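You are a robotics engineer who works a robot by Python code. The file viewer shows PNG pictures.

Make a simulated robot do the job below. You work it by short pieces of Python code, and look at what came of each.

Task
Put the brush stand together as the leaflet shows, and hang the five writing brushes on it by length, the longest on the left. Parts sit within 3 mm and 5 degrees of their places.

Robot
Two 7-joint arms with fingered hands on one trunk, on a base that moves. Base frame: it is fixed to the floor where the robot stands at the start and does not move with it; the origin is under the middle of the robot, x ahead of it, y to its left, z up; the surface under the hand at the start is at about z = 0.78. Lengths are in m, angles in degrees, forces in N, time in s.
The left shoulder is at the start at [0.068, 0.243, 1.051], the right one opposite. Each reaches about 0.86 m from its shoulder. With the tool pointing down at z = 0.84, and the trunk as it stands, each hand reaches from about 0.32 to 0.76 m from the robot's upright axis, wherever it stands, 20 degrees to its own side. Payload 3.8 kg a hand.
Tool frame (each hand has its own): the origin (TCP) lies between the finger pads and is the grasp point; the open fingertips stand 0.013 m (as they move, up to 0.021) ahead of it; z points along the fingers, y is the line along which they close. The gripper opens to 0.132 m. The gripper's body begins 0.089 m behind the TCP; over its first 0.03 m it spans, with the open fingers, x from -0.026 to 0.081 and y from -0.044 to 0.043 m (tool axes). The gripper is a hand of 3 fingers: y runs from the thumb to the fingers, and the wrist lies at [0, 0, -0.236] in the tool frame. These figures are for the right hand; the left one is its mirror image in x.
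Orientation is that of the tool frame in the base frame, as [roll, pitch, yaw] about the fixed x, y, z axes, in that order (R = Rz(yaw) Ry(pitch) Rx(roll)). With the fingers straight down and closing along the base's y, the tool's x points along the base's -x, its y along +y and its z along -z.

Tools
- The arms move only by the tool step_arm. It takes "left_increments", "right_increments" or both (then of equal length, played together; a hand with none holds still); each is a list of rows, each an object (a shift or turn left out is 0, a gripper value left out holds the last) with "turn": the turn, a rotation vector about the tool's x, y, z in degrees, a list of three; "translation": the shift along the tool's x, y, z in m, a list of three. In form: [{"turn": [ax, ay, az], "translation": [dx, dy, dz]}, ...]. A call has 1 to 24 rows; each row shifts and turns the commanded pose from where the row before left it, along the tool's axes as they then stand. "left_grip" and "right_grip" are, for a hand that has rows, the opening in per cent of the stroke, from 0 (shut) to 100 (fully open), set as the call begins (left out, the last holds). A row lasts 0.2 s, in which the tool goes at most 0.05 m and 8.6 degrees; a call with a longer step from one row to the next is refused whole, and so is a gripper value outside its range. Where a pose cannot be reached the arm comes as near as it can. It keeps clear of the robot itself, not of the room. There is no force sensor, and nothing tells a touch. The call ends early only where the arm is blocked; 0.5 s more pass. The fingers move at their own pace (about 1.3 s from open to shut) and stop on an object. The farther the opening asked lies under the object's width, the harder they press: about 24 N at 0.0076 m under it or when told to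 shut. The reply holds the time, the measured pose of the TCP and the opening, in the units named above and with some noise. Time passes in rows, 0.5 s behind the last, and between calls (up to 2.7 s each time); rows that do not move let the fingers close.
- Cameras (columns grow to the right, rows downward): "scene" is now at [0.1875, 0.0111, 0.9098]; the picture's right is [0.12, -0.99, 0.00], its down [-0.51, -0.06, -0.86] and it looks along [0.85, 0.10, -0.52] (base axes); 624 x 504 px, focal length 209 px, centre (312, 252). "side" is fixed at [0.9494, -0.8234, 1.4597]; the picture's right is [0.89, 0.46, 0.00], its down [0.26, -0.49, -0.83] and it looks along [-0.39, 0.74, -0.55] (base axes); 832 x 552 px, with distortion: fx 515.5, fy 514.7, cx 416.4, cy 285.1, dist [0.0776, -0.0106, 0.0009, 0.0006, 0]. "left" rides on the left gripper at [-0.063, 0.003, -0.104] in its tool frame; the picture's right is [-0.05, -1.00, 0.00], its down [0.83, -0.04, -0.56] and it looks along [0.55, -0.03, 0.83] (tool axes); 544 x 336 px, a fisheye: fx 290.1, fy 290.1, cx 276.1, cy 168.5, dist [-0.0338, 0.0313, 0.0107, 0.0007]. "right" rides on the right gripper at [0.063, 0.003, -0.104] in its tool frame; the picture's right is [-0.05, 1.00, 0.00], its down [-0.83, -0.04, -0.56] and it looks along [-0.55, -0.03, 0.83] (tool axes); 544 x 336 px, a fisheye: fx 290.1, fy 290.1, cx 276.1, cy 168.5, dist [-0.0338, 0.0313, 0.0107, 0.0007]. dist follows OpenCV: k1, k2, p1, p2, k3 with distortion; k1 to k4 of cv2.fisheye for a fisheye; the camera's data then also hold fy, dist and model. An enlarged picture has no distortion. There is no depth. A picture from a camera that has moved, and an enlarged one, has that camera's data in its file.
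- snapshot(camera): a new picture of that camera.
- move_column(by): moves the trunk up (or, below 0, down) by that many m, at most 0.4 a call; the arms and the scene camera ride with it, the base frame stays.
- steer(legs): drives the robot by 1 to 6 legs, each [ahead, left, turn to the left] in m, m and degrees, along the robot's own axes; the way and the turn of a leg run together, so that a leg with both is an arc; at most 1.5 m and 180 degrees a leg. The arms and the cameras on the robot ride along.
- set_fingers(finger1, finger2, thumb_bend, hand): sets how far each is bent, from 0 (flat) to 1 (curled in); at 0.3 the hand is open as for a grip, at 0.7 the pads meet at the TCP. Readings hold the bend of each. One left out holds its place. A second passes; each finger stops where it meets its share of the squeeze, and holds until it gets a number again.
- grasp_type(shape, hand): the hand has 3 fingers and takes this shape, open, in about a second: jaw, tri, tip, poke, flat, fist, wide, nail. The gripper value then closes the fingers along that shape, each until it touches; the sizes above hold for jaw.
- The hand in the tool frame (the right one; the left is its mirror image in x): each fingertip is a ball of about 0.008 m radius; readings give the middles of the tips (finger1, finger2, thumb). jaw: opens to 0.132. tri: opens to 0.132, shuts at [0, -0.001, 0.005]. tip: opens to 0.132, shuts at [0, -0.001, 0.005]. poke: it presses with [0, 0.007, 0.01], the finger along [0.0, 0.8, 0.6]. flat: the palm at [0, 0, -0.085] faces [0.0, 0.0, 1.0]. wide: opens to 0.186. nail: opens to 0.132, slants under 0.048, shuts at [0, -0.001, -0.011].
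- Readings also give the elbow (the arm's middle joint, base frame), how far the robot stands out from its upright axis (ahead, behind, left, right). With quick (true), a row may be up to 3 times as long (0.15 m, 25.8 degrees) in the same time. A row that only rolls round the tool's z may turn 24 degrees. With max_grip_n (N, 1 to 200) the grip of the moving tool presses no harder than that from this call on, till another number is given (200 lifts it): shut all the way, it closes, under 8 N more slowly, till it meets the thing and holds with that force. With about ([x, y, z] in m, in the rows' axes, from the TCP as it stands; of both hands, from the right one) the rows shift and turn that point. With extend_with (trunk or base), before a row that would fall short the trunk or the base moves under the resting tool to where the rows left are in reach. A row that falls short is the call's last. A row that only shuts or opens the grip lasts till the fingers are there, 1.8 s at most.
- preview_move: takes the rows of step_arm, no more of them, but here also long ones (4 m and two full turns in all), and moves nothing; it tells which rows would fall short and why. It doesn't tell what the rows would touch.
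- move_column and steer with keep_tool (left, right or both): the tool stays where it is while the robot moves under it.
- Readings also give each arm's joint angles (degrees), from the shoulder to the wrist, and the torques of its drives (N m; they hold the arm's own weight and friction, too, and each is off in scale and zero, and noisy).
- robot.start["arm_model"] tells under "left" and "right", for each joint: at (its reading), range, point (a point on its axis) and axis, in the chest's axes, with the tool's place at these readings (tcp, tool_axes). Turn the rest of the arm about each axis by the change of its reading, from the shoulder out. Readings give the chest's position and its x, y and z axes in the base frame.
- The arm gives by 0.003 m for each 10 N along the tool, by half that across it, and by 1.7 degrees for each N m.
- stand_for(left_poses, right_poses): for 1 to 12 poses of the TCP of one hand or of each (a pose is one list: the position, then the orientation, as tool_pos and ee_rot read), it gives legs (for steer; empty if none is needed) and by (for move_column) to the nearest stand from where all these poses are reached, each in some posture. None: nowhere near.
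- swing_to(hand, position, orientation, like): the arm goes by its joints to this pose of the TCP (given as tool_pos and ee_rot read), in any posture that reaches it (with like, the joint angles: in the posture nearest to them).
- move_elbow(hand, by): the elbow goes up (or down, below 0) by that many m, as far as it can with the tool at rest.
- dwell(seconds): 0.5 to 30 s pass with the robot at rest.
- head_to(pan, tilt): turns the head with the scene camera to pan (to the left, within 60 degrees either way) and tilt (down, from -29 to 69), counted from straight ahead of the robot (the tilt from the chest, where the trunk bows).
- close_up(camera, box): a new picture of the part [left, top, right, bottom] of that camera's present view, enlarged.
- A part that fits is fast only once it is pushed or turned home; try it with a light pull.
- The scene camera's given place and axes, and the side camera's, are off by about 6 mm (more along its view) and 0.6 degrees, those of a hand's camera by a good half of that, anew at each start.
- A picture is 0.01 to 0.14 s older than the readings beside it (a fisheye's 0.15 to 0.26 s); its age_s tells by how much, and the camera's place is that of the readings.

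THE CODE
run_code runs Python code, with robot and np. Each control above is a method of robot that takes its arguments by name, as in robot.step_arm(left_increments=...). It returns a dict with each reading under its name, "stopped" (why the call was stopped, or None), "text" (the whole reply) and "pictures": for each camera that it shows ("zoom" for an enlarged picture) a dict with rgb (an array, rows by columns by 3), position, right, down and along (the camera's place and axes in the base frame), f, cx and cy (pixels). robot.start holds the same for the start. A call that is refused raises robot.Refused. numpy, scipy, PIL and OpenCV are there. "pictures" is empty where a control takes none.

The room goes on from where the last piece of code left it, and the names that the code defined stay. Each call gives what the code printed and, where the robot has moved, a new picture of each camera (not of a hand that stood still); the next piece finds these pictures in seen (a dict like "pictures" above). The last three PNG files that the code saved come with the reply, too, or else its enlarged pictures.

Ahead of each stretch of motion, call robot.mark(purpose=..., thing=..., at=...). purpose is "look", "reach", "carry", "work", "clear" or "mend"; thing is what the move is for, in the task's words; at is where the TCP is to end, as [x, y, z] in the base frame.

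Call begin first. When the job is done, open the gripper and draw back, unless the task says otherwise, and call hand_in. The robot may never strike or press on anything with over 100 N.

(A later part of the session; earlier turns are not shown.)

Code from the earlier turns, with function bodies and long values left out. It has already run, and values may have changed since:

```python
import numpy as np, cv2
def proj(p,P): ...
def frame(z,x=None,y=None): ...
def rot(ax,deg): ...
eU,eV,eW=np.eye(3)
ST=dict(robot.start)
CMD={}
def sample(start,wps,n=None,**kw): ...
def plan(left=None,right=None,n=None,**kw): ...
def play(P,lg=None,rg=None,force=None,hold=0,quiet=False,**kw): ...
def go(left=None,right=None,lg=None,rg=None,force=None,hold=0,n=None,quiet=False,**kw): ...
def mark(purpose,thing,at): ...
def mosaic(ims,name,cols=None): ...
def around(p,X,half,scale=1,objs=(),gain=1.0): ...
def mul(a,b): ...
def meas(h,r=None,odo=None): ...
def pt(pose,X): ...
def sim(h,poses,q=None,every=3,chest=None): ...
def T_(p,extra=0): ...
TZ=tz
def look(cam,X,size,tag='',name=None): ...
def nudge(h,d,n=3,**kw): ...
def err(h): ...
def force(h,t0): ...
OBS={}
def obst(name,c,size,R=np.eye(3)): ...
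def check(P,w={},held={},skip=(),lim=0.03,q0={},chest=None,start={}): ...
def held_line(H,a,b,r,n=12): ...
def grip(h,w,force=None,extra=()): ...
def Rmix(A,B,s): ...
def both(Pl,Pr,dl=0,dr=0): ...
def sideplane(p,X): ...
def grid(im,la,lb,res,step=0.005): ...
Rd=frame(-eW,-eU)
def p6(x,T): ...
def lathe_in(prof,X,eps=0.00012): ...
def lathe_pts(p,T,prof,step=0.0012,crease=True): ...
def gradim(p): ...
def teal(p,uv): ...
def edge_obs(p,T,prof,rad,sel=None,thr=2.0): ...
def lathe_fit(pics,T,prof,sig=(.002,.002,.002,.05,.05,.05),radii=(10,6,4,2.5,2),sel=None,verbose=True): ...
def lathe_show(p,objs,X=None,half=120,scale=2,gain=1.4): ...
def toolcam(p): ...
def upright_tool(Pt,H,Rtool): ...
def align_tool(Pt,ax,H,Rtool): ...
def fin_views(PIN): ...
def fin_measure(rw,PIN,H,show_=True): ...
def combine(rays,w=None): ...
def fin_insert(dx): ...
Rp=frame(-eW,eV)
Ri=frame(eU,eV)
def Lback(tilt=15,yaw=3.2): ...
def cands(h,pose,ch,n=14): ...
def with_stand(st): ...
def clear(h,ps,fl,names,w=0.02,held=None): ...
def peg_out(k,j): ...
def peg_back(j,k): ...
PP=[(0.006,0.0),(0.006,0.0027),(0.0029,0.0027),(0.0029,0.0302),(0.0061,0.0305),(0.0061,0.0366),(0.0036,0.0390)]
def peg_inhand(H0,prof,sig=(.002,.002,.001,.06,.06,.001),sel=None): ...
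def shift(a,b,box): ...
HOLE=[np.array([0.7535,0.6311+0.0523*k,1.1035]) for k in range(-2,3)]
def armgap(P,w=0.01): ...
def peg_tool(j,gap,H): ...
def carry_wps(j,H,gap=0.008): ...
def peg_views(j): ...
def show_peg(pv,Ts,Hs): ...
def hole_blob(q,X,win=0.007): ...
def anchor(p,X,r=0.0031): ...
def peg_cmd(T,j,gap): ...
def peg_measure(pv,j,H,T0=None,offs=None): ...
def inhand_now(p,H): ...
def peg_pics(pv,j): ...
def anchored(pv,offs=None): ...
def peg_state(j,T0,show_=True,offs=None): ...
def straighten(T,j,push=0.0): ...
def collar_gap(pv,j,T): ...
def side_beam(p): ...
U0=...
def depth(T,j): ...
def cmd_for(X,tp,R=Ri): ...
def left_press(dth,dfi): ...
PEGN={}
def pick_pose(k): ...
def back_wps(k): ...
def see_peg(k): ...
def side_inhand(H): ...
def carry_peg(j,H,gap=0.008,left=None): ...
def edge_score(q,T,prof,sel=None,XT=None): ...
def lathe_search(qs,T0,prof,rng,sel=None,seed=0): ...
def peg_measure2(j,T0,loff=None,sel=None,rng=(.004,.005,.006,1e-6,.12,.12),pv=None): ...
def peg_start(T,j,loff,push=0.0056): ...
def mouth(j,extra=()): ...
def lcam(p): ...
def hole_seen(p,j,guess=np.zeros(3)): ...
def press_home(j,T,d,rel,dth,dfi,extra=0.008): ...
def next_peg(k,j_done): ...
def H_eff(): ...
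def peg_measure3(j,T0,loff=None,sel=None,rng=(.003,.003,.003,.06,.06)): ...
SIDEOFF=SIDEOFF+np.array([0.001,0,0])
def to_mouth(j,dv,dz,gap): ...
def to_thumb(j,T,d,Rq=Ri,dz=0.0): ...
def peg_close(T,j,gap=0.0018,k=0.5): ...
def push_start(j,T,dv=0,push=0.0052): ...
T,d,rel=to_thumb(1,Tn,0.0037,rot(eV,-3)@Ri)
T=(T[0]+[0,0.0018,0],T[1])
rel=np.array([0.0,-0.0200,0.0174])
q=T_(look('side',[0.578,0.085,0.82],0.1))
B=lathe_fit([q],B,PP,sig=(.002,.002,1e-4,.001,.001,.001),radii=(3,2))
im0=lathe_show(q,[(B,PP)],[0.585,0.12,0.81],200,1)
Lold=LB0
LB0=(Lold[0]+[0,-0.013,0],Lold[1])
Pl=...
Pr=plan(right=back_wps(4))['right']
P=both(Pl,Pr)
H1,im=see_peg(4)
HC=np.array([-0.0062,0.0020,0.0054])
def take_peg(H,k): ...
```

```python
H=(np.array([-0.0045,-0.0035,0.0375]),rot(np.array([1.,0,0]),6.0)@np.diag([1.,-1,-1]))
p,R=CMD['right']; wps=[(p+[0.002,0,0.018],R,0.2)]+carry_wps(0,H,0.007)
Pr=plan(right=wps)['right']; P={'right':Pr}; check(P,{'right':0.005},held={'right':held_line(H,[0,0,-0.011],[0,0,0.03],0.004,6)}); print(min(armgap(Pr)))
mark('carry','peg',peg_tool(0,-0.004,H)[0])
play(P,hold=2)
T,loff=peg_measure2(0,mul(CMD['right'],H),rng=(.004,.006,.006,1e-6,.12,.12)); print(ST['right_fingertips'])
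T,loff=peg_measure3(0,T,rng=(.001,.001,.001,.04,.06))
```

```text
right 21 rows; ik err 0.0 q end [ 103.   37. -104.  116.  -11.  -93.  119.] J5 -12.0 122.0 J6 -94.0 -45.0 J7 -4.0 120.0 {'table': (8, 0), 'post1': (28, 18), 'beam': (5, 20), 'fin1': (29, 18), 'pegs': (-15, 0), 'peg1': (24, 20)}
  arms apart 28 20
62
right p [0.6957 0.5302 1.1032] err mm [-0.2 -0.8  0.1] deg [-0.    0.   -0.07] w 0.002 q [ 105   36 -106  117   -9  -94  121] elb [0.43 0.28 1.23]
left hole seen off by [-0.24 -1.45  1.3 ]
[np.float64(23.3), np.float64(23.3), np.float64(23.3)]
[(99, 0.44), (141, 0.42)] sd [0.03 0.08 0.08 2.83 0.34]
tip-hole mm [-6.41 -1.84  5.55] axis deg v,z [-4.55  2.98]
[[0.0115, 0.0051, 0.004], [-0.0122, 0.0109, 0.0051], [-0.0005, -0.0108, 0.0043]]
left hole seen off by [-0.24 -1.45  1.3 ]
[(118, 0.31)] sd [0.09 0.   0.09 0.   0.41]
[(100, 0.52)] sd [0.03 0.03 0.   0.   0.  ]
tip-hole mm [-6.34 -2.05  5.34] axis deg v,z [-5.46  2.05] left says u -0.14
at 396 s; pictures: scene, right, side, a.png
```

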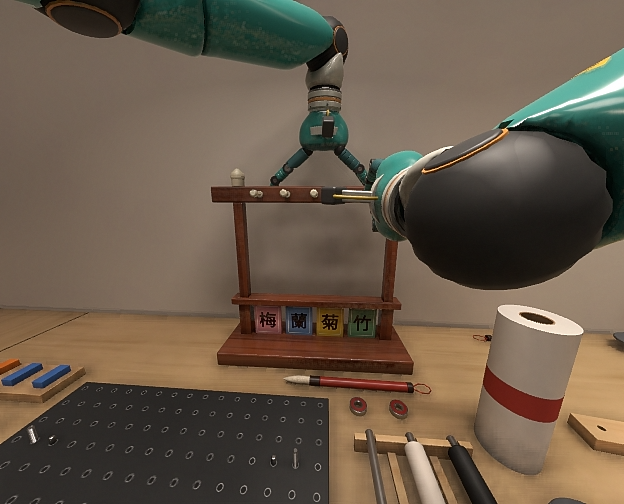

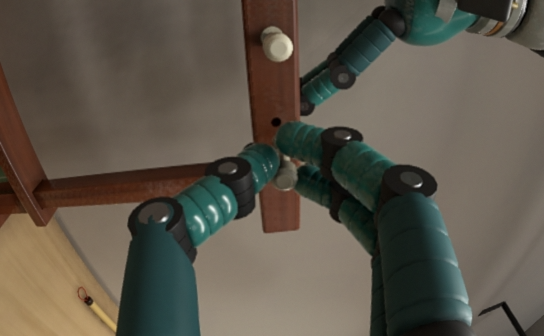

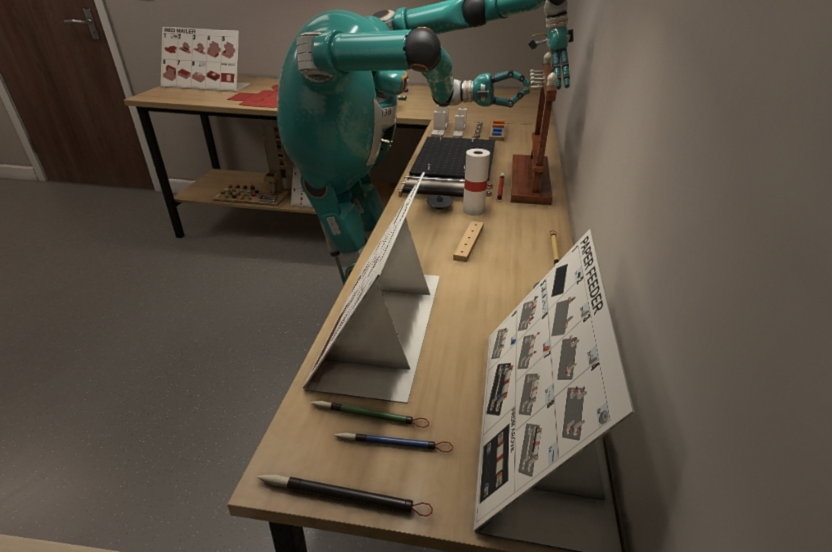

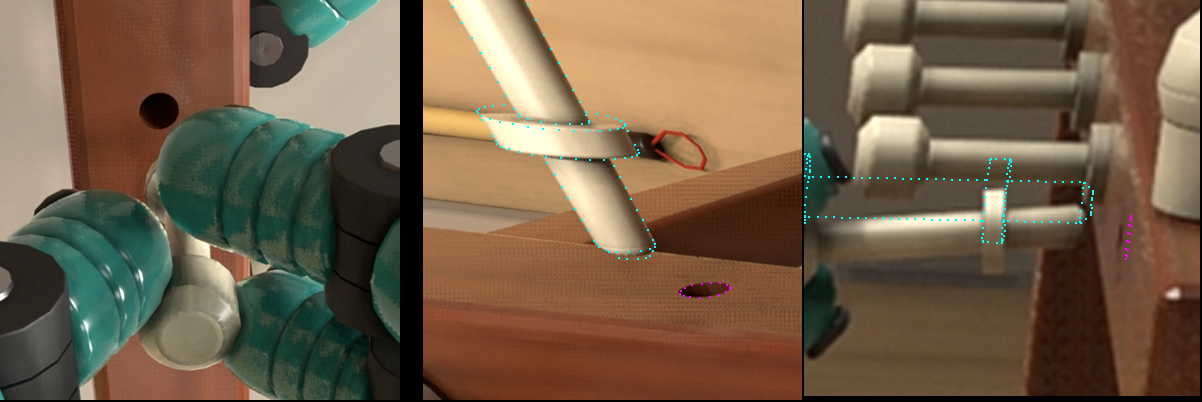

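```python
Tm_=(T[0]+[-0.0008,-0.004,-0.0044],rot(eV,-4.2)@T[1])
T,loff=peg_measure3(0,Tm_,rng=(.001,.003,.0008,.025,.1)); print(side_beam(None)-U0)
```

```text
left hole seen off by [-0.24 -1.46  1.31]
[(130, 0.28)] sd [0.08 0.   0.09 0.   0.38]
[(109, 0.77)] sd [0.03 0.04 0.   0.   0.  ]
tip-hole mm [-6.53 -5.15  2.7 ] axis deg v,z [-1.81  6.38] left says u 1.26
[-0.0007 -0.0007]
at 396 s; pictures: a.png
```

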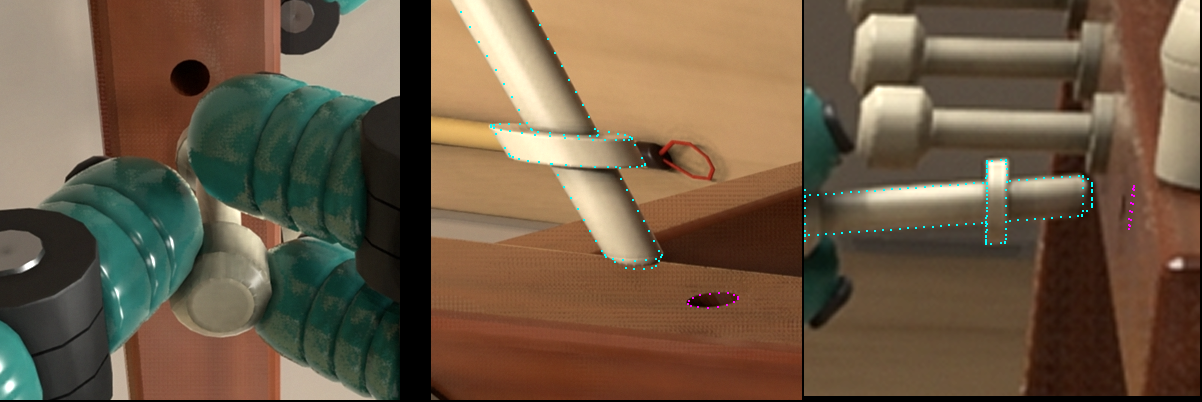

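```python
SIDEOFF0=SIDEOFF.copy(); SIDEOFF=SIDEOFF-np.array([0.001,0,0]); T=(T[0]+eU*0.001,T[1])
T,loff=peg_close(T,0,gap=0.002,k=0.85)
```

```text
[ 0.1307  1.5273 -1.2135]
left hole seen off by [-0.23 -1.65  1.5 ]
[(127, 0.34)] sd [0.09 0.   0.09 0.   0.39]
[(112, 0.59)] sd [0.03 0.04 0.   0.   0.  ]
tip-hole mm [-1.08  1.37 -0.82] axis deg v,z [0.24 0.54] left says u -1.45
at 397 s; pictures: scene, right, side, a.png
```

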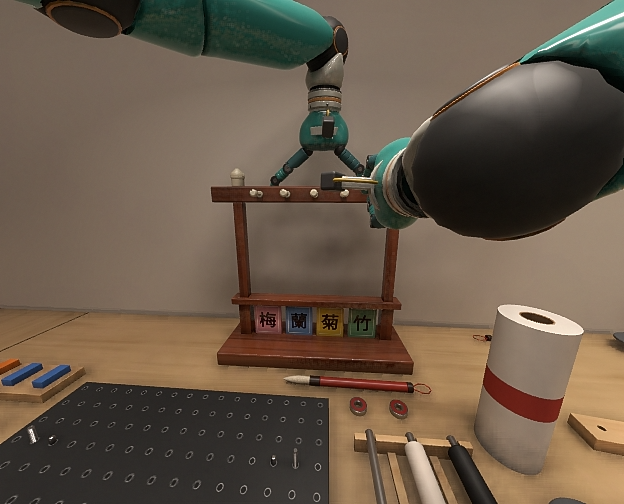

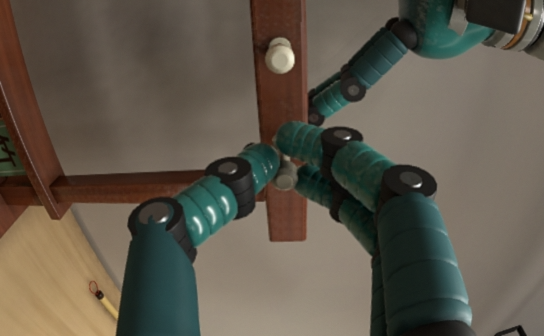

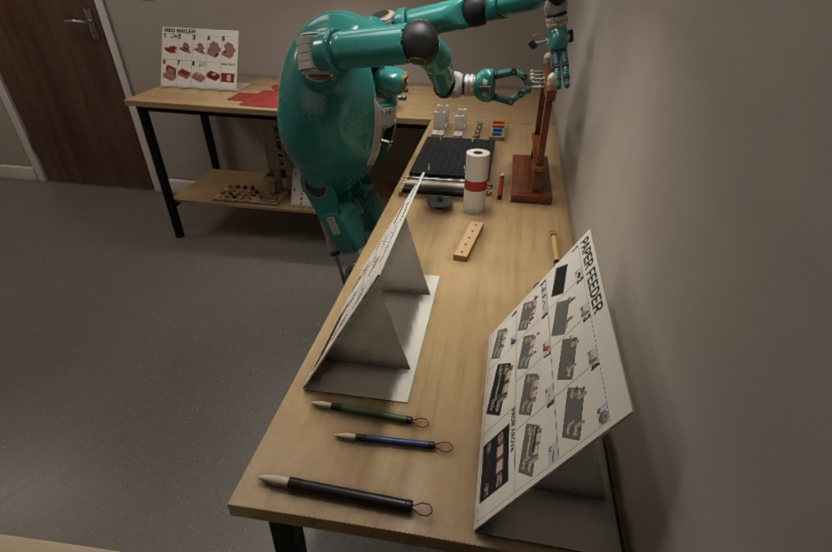

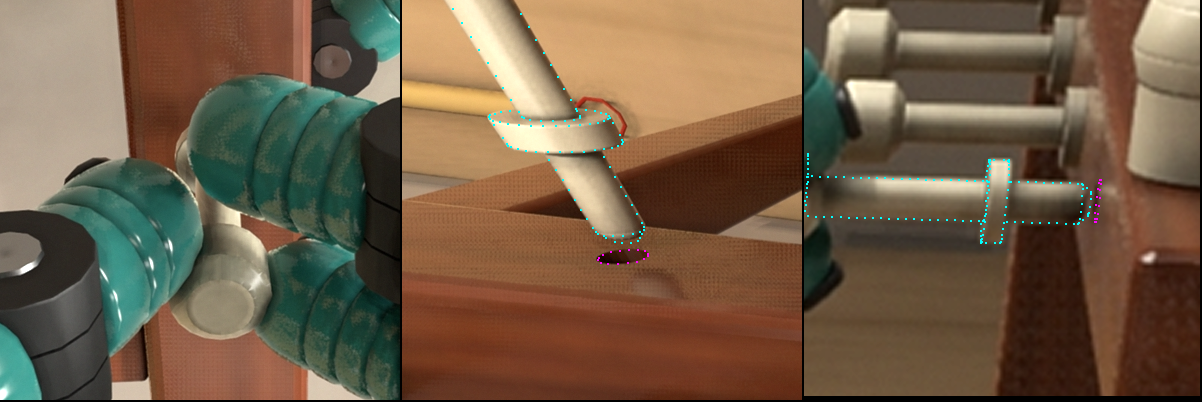

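```python
t0=to_mouth(0,-0.0011,0.0007,0.0022)
```

```text
[ 2.  -0.2  0.1] [ 1.1427 -1.6129 -0.6135] [-0.0001 -0.0002]
at 398 s; pictures: scene, right, side, a.png
```

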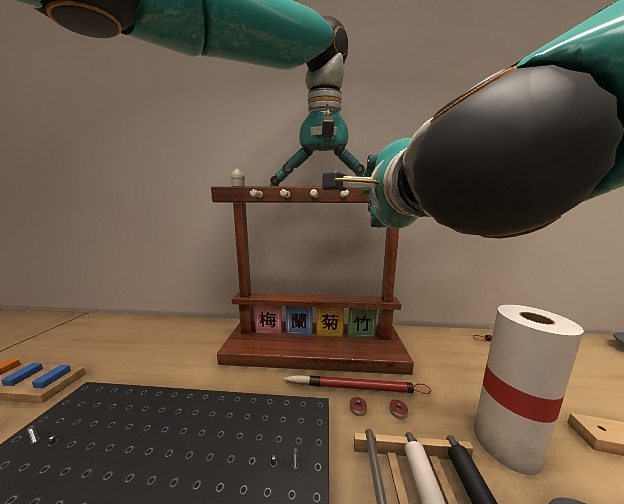

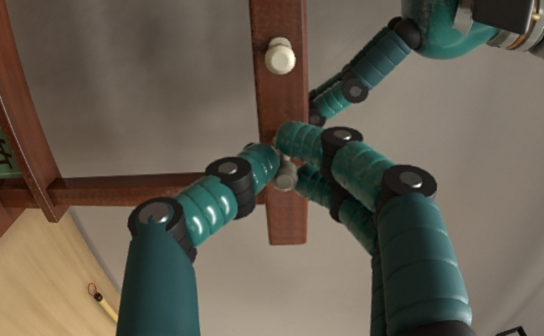

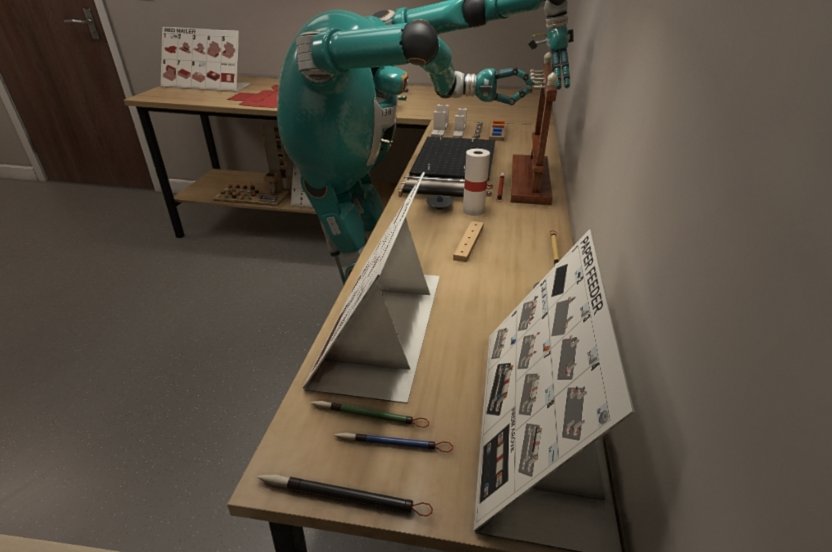

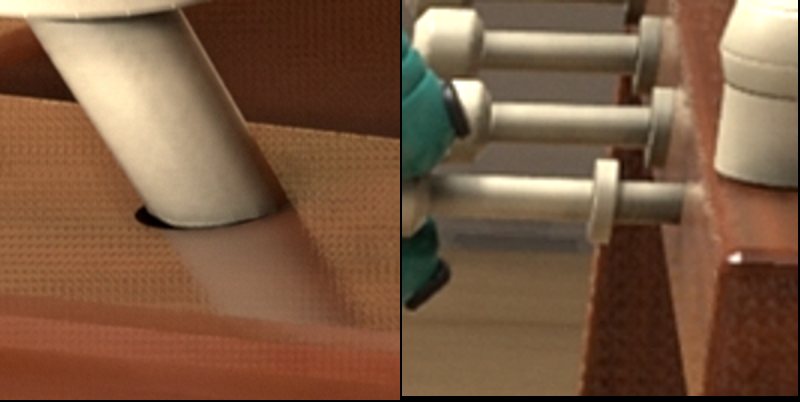

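```python
nudge('right',[0.001,-0.0009,0],3,quiet=True); print(force('right',t0),err('right'),side_beam(None)-U0); mouth(0)
```

```text
[ 0.9 -0.4  0.2] [ 0.449   0.8702 -0.9135] [-0.0003 -0.0004]
at 399 s; pictures: scene, side, a.png
```

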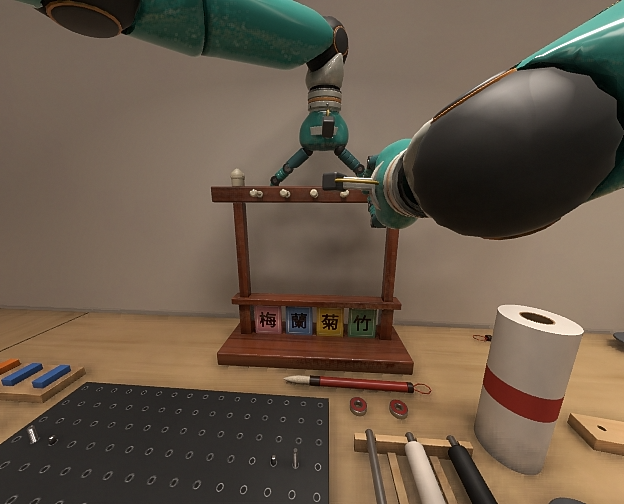

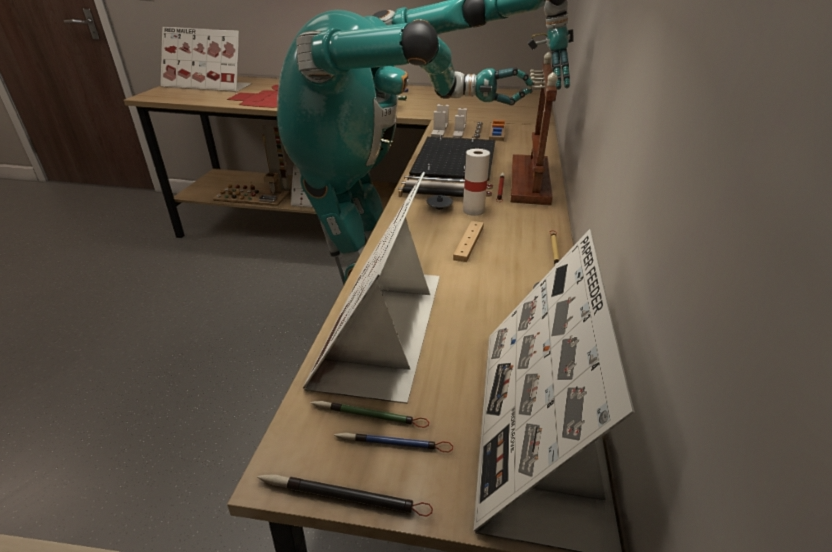

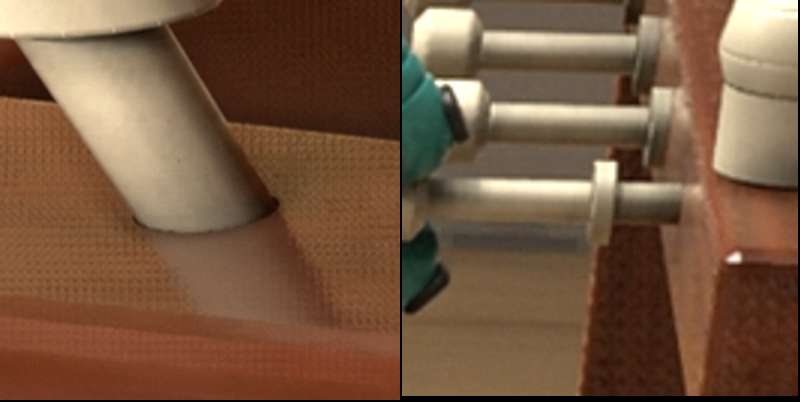

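```python
SIDEOFF=SIDEOFF0.copy()
T,d=push_start(0,T,0.0,0.0055)
```

```text
[ 3.5 -0.3  0.2] [-1.3243  1.6526 -0.9135]
[(101, 0.27)] sd [0.1  0.   0.11 0.   0.48]
[(99, 0.71)] sd [0.03 0.05 0.   0.   0.  ]
tip-hole mm [ 4.52 -0.86 -0.21] axis deg v,z [ 0.29 -0.52] left says u 1.32
beam back mm [ 1.6 -0.4] depth mm 3.2
at 400 s; pictures: scene, right, side, a.png
```

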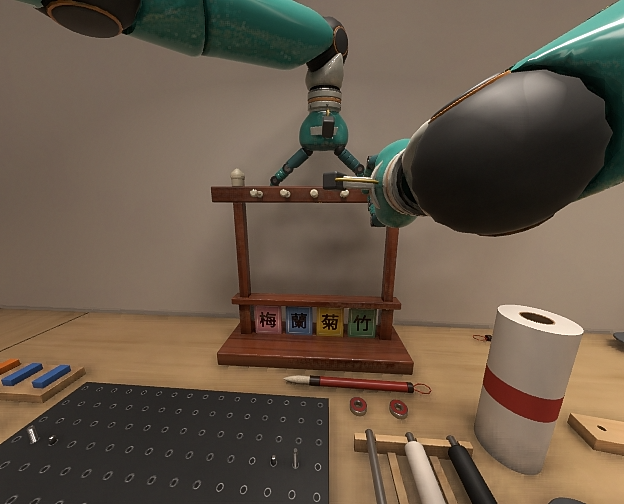

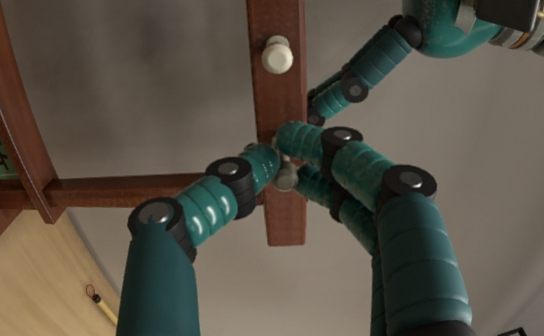

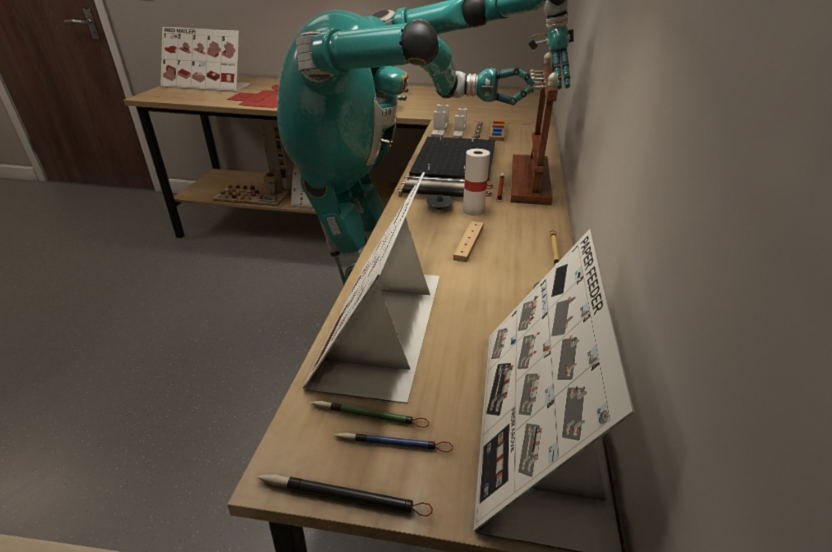

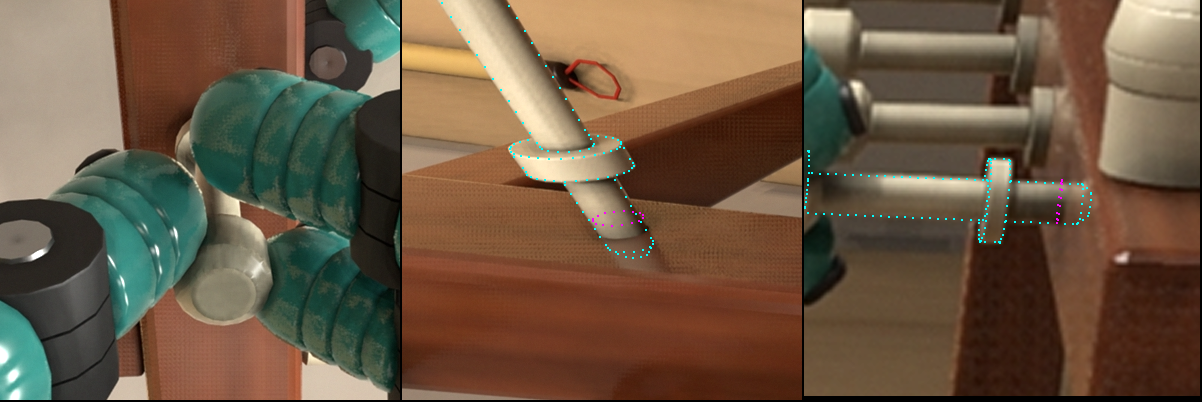

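```python
Tn=(HOLE[0]-eU*(0.0129-0.0030),frame(-eU,eW))
T,d,rel=to_thumb(0,Tn,0.0028,Ri,-0.0006)
```

```text
[(100, 0.32)] sd [0.1  0.   0.12 0.   0.48]
[(100, 0.75)] sd [0.03 0.06 0.   0.   0.  ]
tip-hole mm [ 2.68 -1.13 -0.53] axis deg v,z [ 1.2  -1.76] left says u 1.31
beam back mm [-0.5 -0.7] depth mm 3.2
head end in tool [ -1.8 -18.7  16.4]
at 402 s; pictures: scene, right, side, a.png
```

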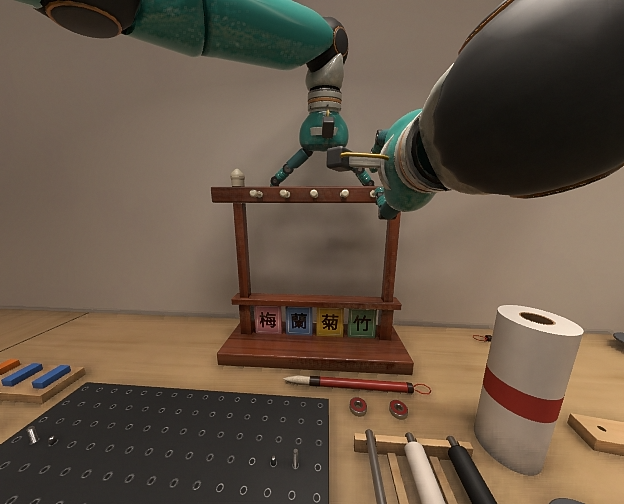

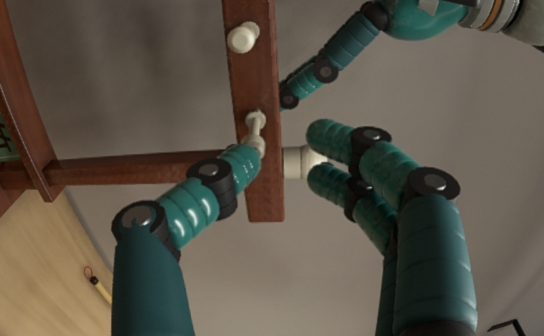

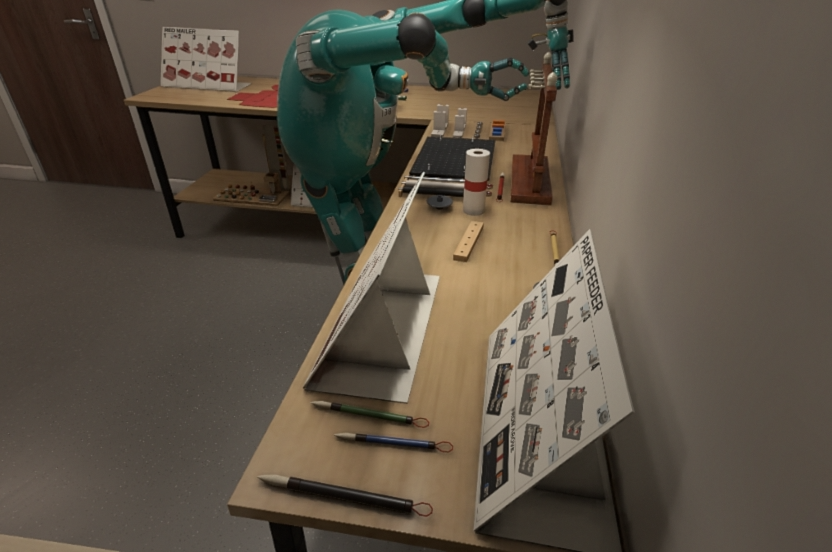

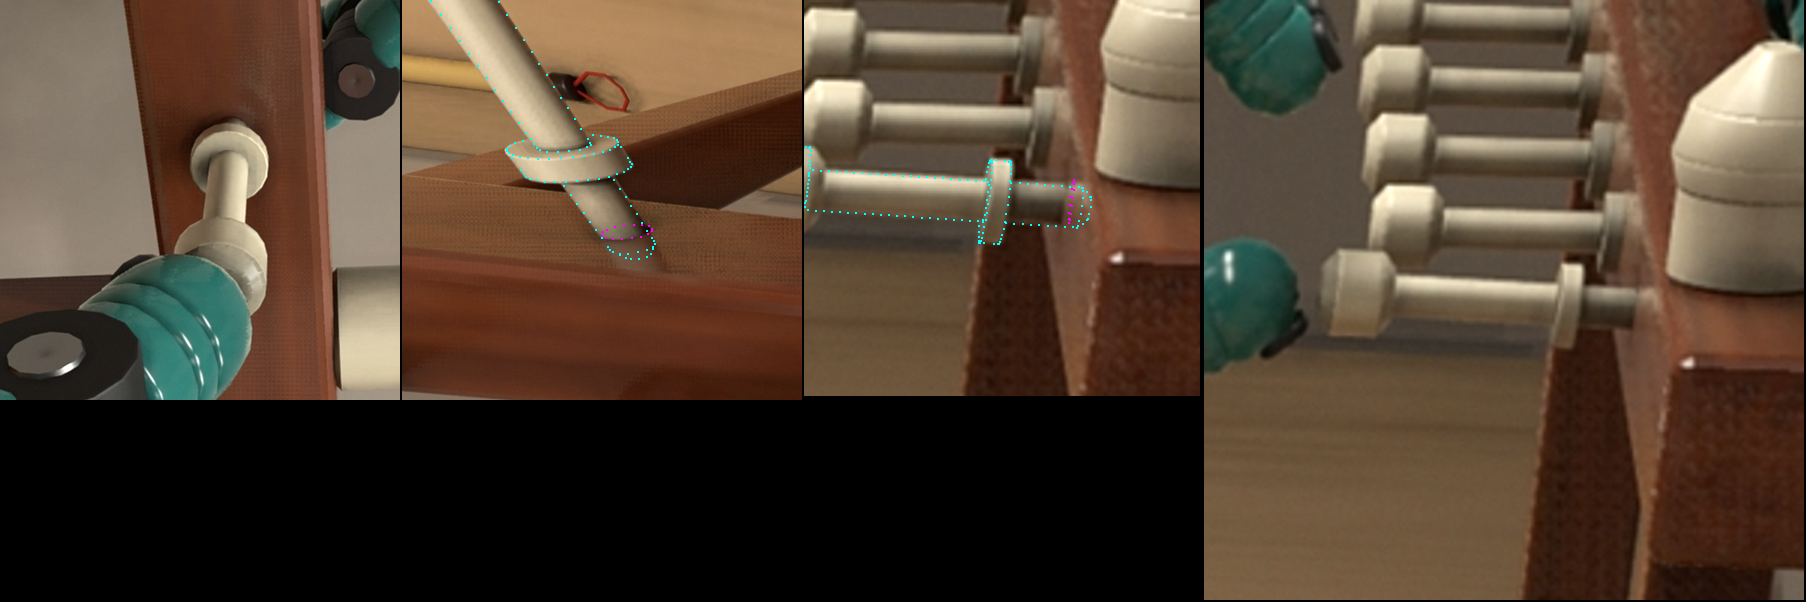

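```python
T=(T[0]+[0,0.0011,0],T[1]); rel=np.array([-0.0009,-0.0187,0.0168])
press_home(0,T,d,rel,-0.001,0.0075,0.007)
```

```text
[13.  -0.8  2.3] [-11.5  -0.4  -0.3] [ 0.0029 -0.    ]
at 405 s; pictures: scene, right, side, a.png
```

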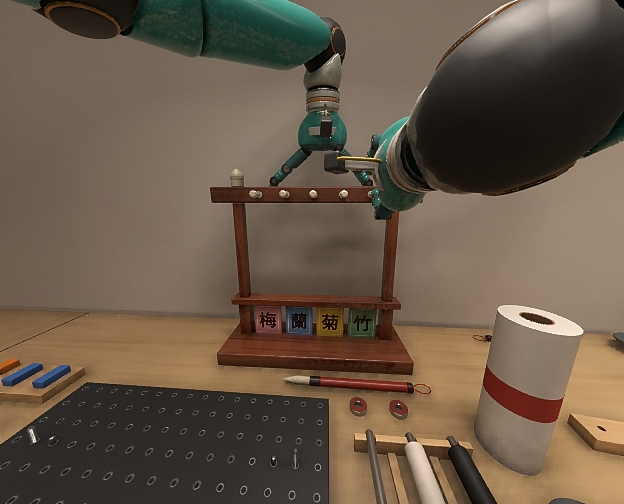

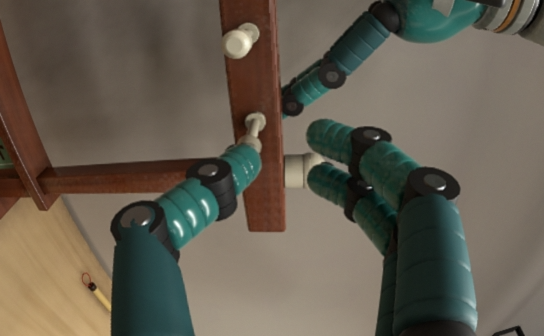

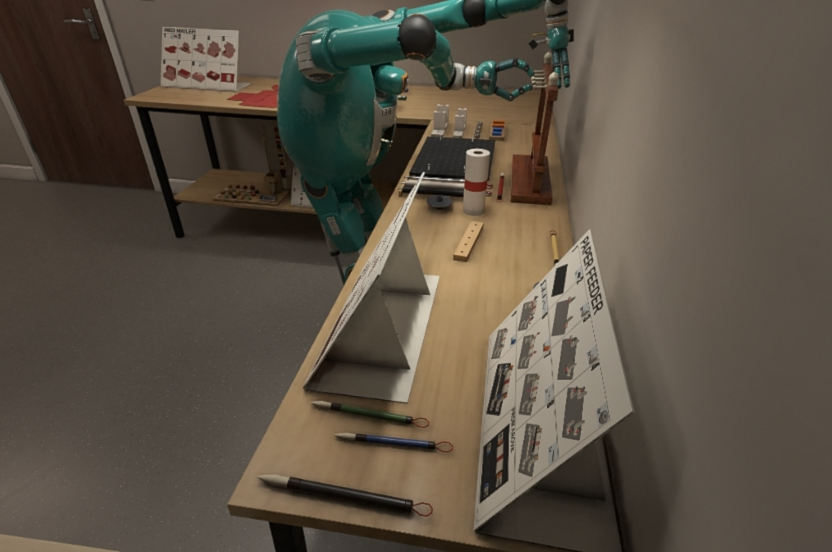

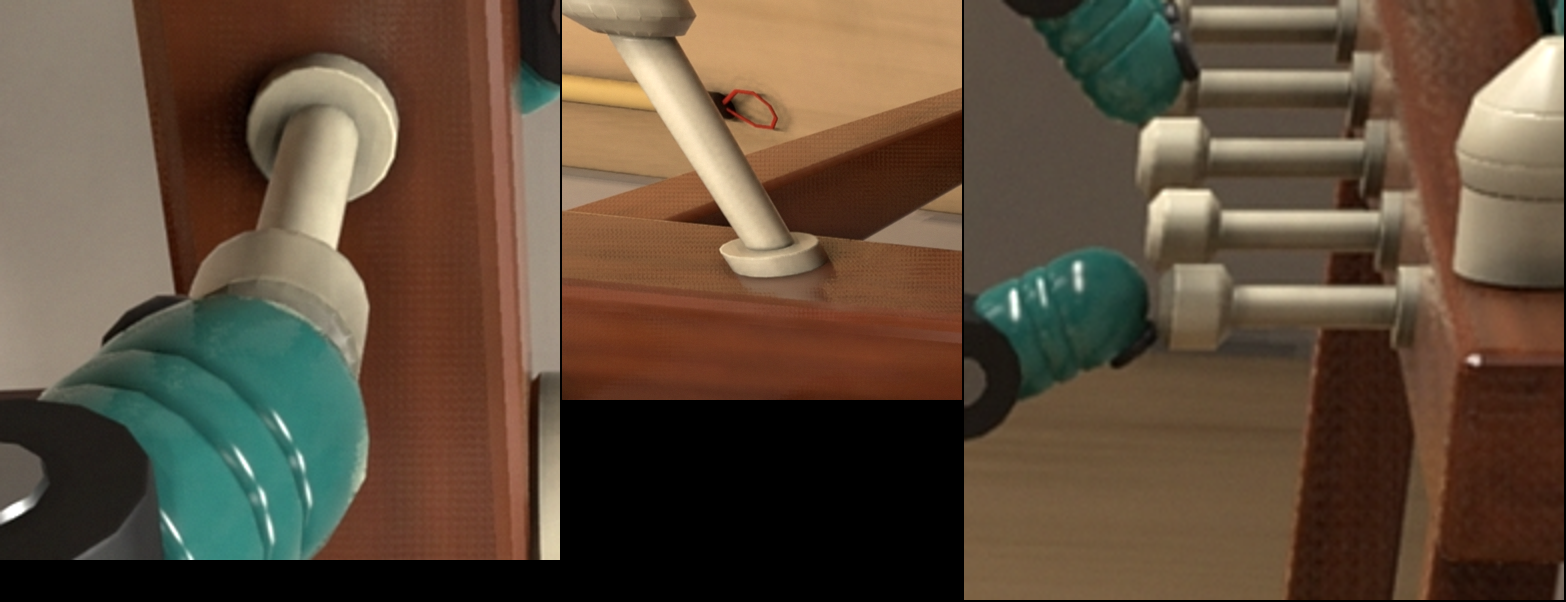

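```python
def topview(p,c,hu,hv,z,res=0.0003,gain=1.3):
    # image: right = -V, up = +U
    A,B=np.meshgrid(np.arange(-hv,hv,res),np.arange(hu,-hu,-res)); W=np.stack([c[0]+B,c[1]-A,z+0*A],-1); uv=proj(p,W.reshape(-1,3)).reshape(A.shape+(2,)).astype(np.float32)
    return np.clip(cv2.remap(p['rgb'],uv[...,0],uv[...,1],cv2.INTER_CUBIC)*gain,0,255).astype(np.uint8)
def topview2(p,c,hu,hv,z,res=0.0003,gain=1.3):
    # image: right = +U, up = +V
    A,B=np.meshgrid(np.arange(-hu,hu,res),np.arange(hv,-hv,-res)); W=np.stack([c[0]+A,c[1]+B,z+0*A],-1); uv=proj(p,W.reshape(-1,3)).reshape(A.shape+(2,)).astype(np.float32)
    return np.clip(cv2.remap(p['rgb'],uv[...,0],uv[...,1],cv2.INTER_CUBIC)*gain,0,255).astype(np.uint8)
b3=look('side',[0.47,-0.55,0.785],0.36); q=T_(b3)
im=grid(topview2(q,[0.48,-0.55],0.18,0.11,TZ+0.007,0.00025),(-0.18,0.18),(-0.11,0.11),0.00025,0.02)
mosaic([im],'a.png')
```

```text
at 405 s; pictures: a.png
```

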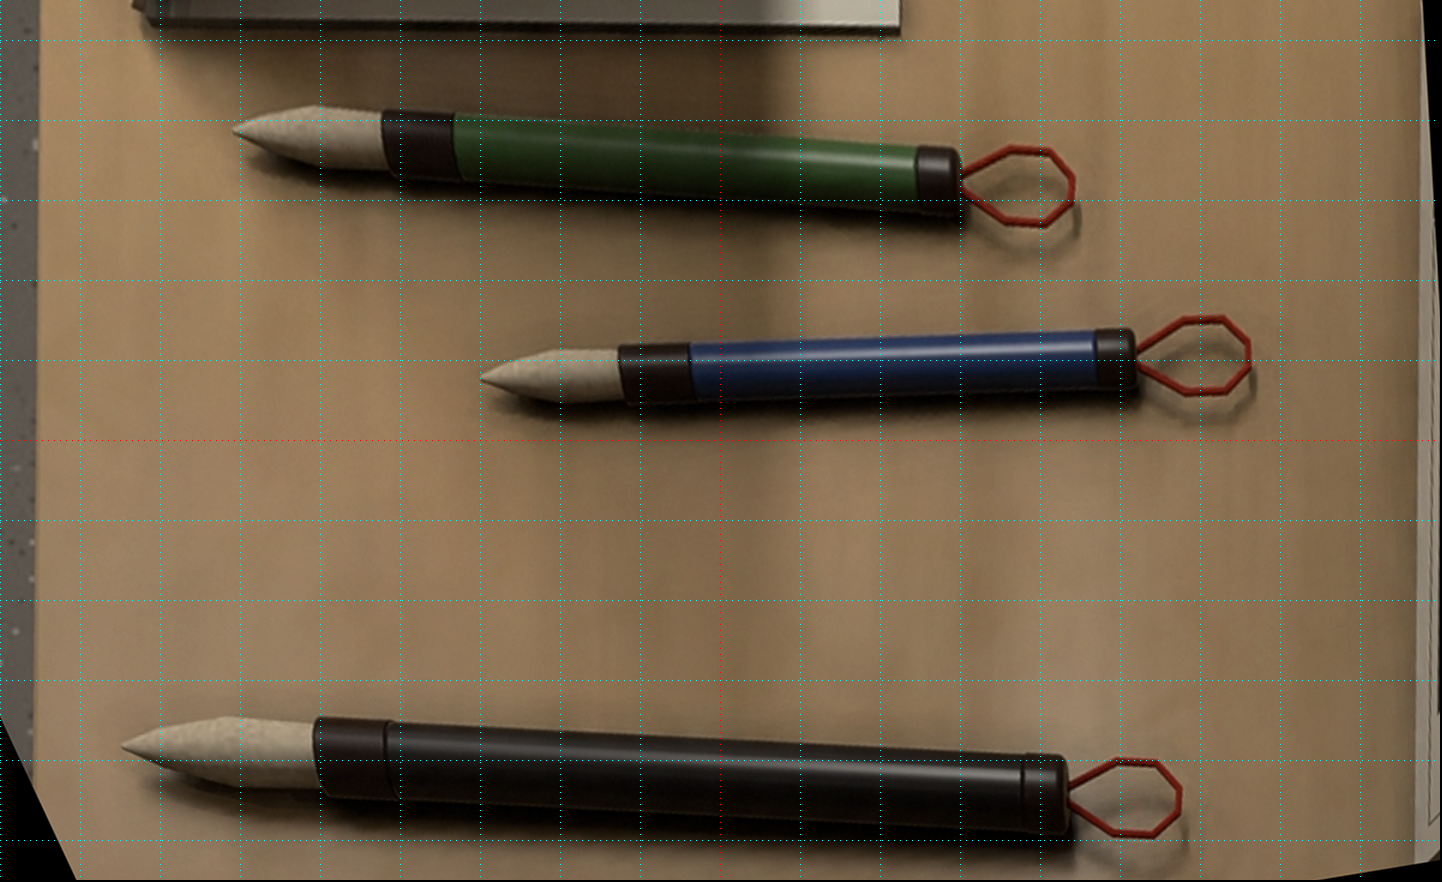

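```python
br=look('scene',[0.657,0.55,0.787],0.3); by=look('side',[0.81,0.14,0.787],0.2); bl=look('left',[0.657,0.55,0.787],0.3); byr=look('right',[0.81,0.14,0.787],0.3)
ims=[grid(topview(T_(br),[0.657,0.55],0.03,0.15,TZ+0.007,0.00025),(-0.15,0.15),(-0.03,0.03),0.00025,0.02),grid(topview(T_(bl),[0.657,0.55],0.03,0.15,TZ+0.007,0.00025),(-0.15,0.15),(-0.03,0.03),0.00025,0.02),grid(topview(T_(by),[0.81,0.14],0.03,0.15,TZ+0.0065,0.00025),(-0.15,0.15),(-0.03,0.03),0.00025,0.02)]
mosaic(ims,'a.png',cols=1)
```

```text
at 405 s; pictures: a.png
```

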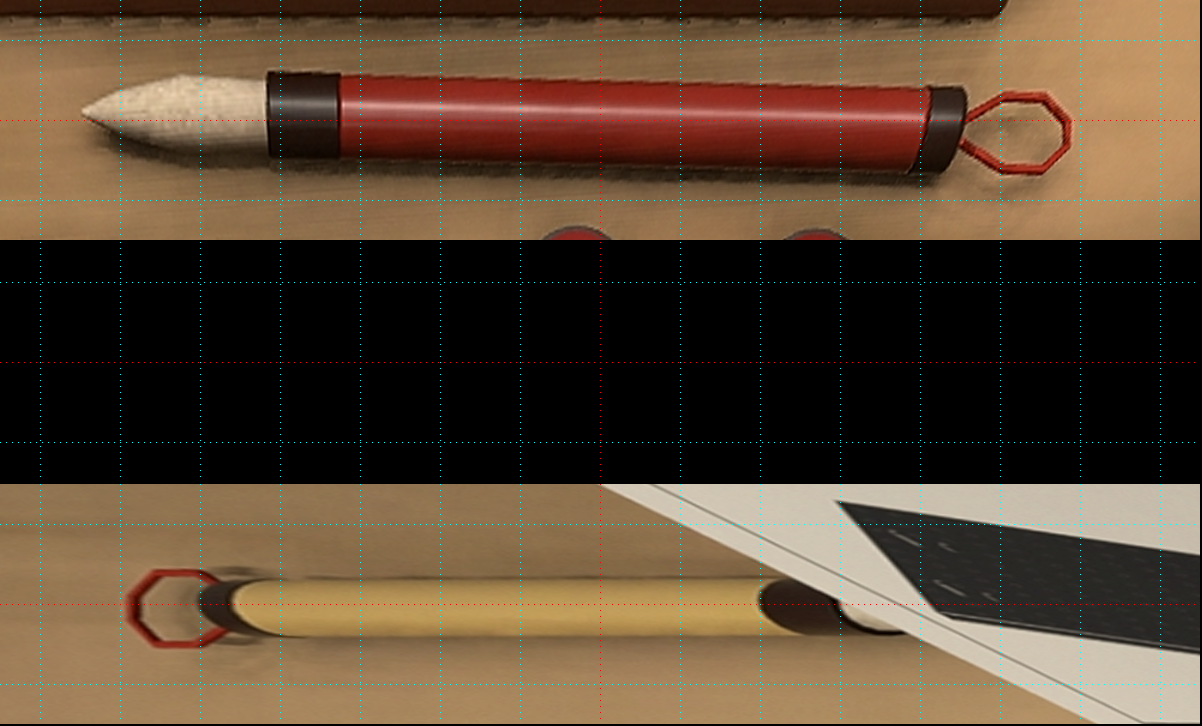

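```python
obst('peg0',HOLE[0]-eU*0.02,[0.04,0.012,0.012]); OBS.pop('pegs',None)
obst('holder',[0.586,0.16,0.788],[0.06,0.21,0.016])
BR={'red':dict(cap=np.array([0.657-0.0033,0.55-0.090]),tip=np.array([0.657+0.0018,0.55+0.1295]),r=0.00735,L=0.2195,peg=3),
    'yellow':dict(cap=np.array([0.8095,0.229]),tip=np.array([0.8095,0.028]),r=0.0068,L=0.201,peg=2),
    'green':dict(cap=np.array([0.48+0.0605,-0.55+0.0638]),tip=np.array([0.48-0.1218,-0.55+0.0778]),r=0.0062,L=0.183,peg=1),
    'blue':dict(cap=np.array([0.48+0.1043,-0.55+0.0208]),tip=np.array([0.48-0.0598,-0.55+0.0153]),r=0.00565,L=0.164,peg=0),
    'black':dict(cap=np.array([0.48+0.0873,-0.55-0.089]),tip=np.array([0.48-0.1495,-0.55-0.0765]),r=0.0079,L=0.237,peg=4)}
def brush_pose(n):
    b=BR[n]; d=np.r_[b['cap']-b['tip'],0]; d/=np.linalg.norm(d); return (np.r_[b['cap'],TZ+b['r']],frame(d,eW))   # z to the loop, x = loop's normal (up)
def brush_grasp(n,h,s,dz=0.0145,T=None):
    T=T or brush_pose(n); p=pt(T,[0,0,-s]); p[2]=TZ+dz; d=T[1][:,2].copy(); d[2]=0
    return (p,frame(-eW,d if h=='left' else -d))
gR=brush_grasp('red','left',0.066); print(gR)
pl,Rl=LB0; pr_,Rr=CMD['right']
Lw=[(pl+[0.005,0,0.002],Rl,0.1),(pl+[0.003,0,0.045],Rl,0.5),(np.array([0.775,0.62,1.165]),Lback(16),0.7),(np.array([0.68,0.615,1.15]),Rmix(Lback(10),gR[1],0.25)),(np.array([0.625,0.57,1.02]),Rmix(Rl,gR[1],0.8)),(gR[0]+[-0.012,0,0.10],gR[1]),(gR[0]+[-0.006,0,0.040],gR[1],0.5)]
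Pl=plan(left=[LB0],n=3)['left']+sample(LB0,Lw)
RPARK=(np.array([0.53,0.27,1.10]),Rd)
Rw=[(pr_-eU*0.010,Rr,0.09),(np.array([0.672,pr_[1]-0.005,pr_[2]-0.003]),Rr,0.5),(np.array([0.62,0.40,1.11]),Rmix(Rr,Rd,0.35)),RPARK]
Pr=plan(right=Rw)['right']; P=both(Pl,Pr); print(len(Pl),len(Pr))
check(P,{'left':0.06,'right':0.03}); q=sim('left',Pl,every=4)
```

```text
(array([0.6552, 0.526 , 0.7943]), array([[-0.0232, -0.9997, -0.    ],
       [-0.9997,  0.0232, -0.    ],
       [ 0.    ,  0.    , -1.    ]]))
23 20
left 23 rows; ik err 0.0 q end [  87.   21.  -77.   65.   82.  -81. -110.] J5 82.0 95.0 J6 -103.0 -81.0 J7 -110.0 -37.0 {'base': (14, 22), 'plate': (-2, 22), 'rail': (29, 22), 'beam': (-9, 0), 'peg3': (27, 0), 'peg2': (15, 14), 'peg1': (16, 0), 'peg0': (29, 21)}
right 23 rows; ik err 0.0 q end [ 142.   74. -127.  101.  125.  -76.  -64.] J5 0.0 126.0 J6 -90.0 -13.0 J7 -64.0 118.0 {'peg0': (-6, 0)}
  arms apart 43 0
l [0.795 0.618 1.099] [109.  30. -70.  42.  86. -95. -44.] 0.0 0.0 elb [0.53 0.81 1.26]
l [0.802 0.618 1.112] [111.  27. -70.  35.  86. -96. -46.] 0.0 0.0 elb [0.52 0.79 1.27]
l [0.723 0.617 1.157] [ 111.   41.  -66.   67.   91. -101.  -39.] 0.0 0.0 elb [0.52 0.86 1.29]
l [0.659 0.597 1.099] [ 105.   42.  -64.   82.   95. -100.  -57.] 0.0 0.0 elb [0.53 0.88 1.26]
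l [0.63  0.567 1.011] [ 98.  37. -67.  85.  91. -94. -83.] 0.0 0.0 elb [0.54 0.86 1.21]
l [0.646 0.526 0.867] [  89.   23.  -75.   68.   83.  -84. -108.] 0.0 0.0 elb [0.53 0.8  1.14]
l [0.649 0.526 0.834] [  87.   21.  -77.   65.   82.  -81. -110.] 0.0 0.0 elb [0.53 0.79 1.12]
at 405 s; pictures: none, as the robot has not moved
```

```python
print(OBS['plate'])
RPARK=(np.array([0.55,0.27,1.10]),Rmix(Rp,Rd,0.45))
Rw=[(pr_-eU*0.010,Rr,0.09),(np.array([0.672,pr_[1]-0.005,pr_[2]-0.003]),Rr,0.5),(np.array([0.62,0.38,1.10]),Rmix(Rr,Rp,0.6)),RPARK]
Pr=plan(right=Rw)['right']; P=both(Pl,Pr); check(P,{'left':0.04,'right':0.03})
bb=look('scene',[0.62,0.56,0.787],0.3); mosaic([grid(topview(T_(bb),[0.64,0.56],0.06,0.12,TZ+0.007,0.0003),(-0.12,0.12),(-0.06,0.06),0.0003,0.02)],'a.png')
```

```text
(array([0.47, 0.73, 0.8 ]), array([0.145 , 0.28  , 0.0225]), array([[1., 0., 0.],
       [0., 1., 0.],
       [0., 0., 1.]]))
left 23 rows; ik err 0.0 q end [  87.   21.  -77.   65.   82.  -81. -110.] J5 82.0 95.0 J6 -103.0 -81.0 J7 -110.0 -37.0 {'base': (17, 22), 'plate': (0, 22), 'beam': (-9, 0), 'peg2': (18, 14), 'peg1': (15, 0), 'peg0': (29, 21)}
right 23 rows; ik err 0.0 q end [118.  76. -95.  97. 114. -89.  -9.] J5 0.0 114.0 J6 -91.0 -60.0 J7 -9.0 118.0 {'peg0': (-6, 0)}
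  arms apart 44 0
at 405 s; pictures: a.png
```

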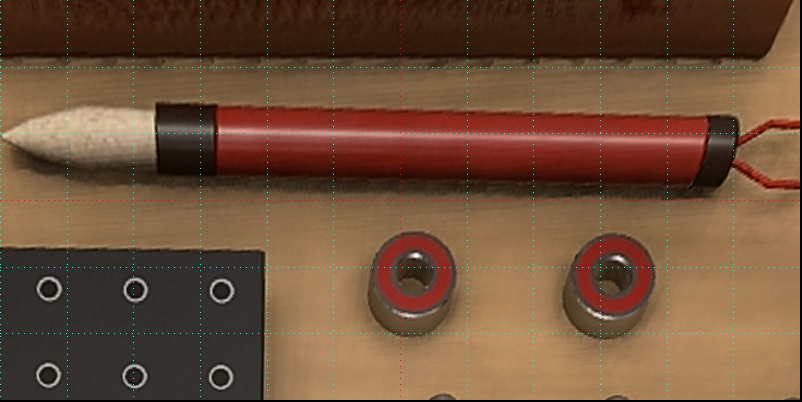

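```python
OBS['plate']=(np.array([0.47,0.805,0.8]),np.array([0.145,0.205,0.0225]),np.eye(3)); obst('rollers',[0.48,0.52,0.80],[0.22,0.16,0.04])
LW=0.132/0.186
gR=(np.array([0.6537,0.526,TZ+0.0155]),rot(eV,-4)@gR[1]); print(gR[1][:,2])
Lw[-2]=(gR[0]+[-0.018,0,0.10],gR[1]); Lw[-1]=(gR[0]+[-0.004,0,0.035],gR[1],0.5)
Pa=plan(left=[LB0],n=3)['left']+sample(LB0,Lw); P=both(Pa,Pr); n1=9
mark('clear','beam',[0.75,0.62,1.165])
print([x[0].round(3) for x in Pa[6:10]])
play({k:v[:n1] for k,v in P.items()},quiet=True) if False else None
check(P,{'left':0.04,'right':0.03})
```

```text
[ 0.0698  0.     -0.9976]
[array([0.784, 0.619, 1.158]), array([0.752, 0.619, 1.161]), array([0.721, 0.617, 1.156]), array([0.694, 0.615, 1.149])]
left 23 rows; ik err 0.0 q end [  87.   22.  -78.   69.   78.  -79. -106.] J5 78.0 95.0 J6 -103.0 -79.0 J7 -106.0 -37.0 {'base': (15, 22), 'beam': (-9, 0), 'peg2': (18, 13), 'peg1': (15, 0), 'rollers': (20, 22)}
right 23 rows; ik err 0.0 q end [118.  76. -95.  97. 114. -89.  -9.] J5 0.0 114.0 J6 -91.0 -60.0 J7 -9.0 118.0 {'peg0': (-6, 0)}
  arms apart 44 0
at 405 s; pictures: none, as the robot has not moved
```

```python
n1=4; print([x[0].round(4) for x in Pa[:6]])
play({k:v[:n1] for k,v in P.items()},quiet=True)
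mark('reach','red brush',gR[0])
play({k:v[n1:] for k,v in P.items()},lg=0.021*LW,rg=0.03,hold=1)
print(ST['left_fingertips'],ST['left_gripper_width'], side_beam(None)-U0)
lb=look('left',[0.655,0.51,0.787],0.16); q=T_(lb)
mosaic([grid(topview(q,[0.655,0.50],0.05,0.09,TZ+0.0073,0.0002),(-0.09,0.09),(-0.05,0.05),0.0002,0.01)],'a.png')
```

```text
[array([0.7954, 0.618 , 1.099 ]), array([0.797, 0.618, 1.099]), array([0.7978, 0.618 , 1.099 ]), array([0.7999, 0.618 , 1.0998]), array([0.8022, 0.618 , 1.1129]), array([0.801 , 0.618 , 1.1354])]
left p [0.6494 0.5261 0.8308] err mm [-0.3  0.1  0.5] deg [0.11 0.1  0.05] w 0.0222 q [  87   22  -78   69   78  -79 -106] elb [0.52 0.8  1.12]
right p [0.5511 0.2715 1.1001] err mm [1.1 1.5 0.1] deg [-0.06  0.08 -0.07] w 0.0282 q [ 122   76 -100   96  116  -87   -9] elb [0.28 0.14 1.34]
[[-0.0122, 0.0193, 0.005], [0.0118, 0.0186, 0.0055], [0.0001, -0.0209, 0.0037]] 0.0222 [0.0005 0.0004]
at 412 s; pictures: scene, right, left, side, a.png
```

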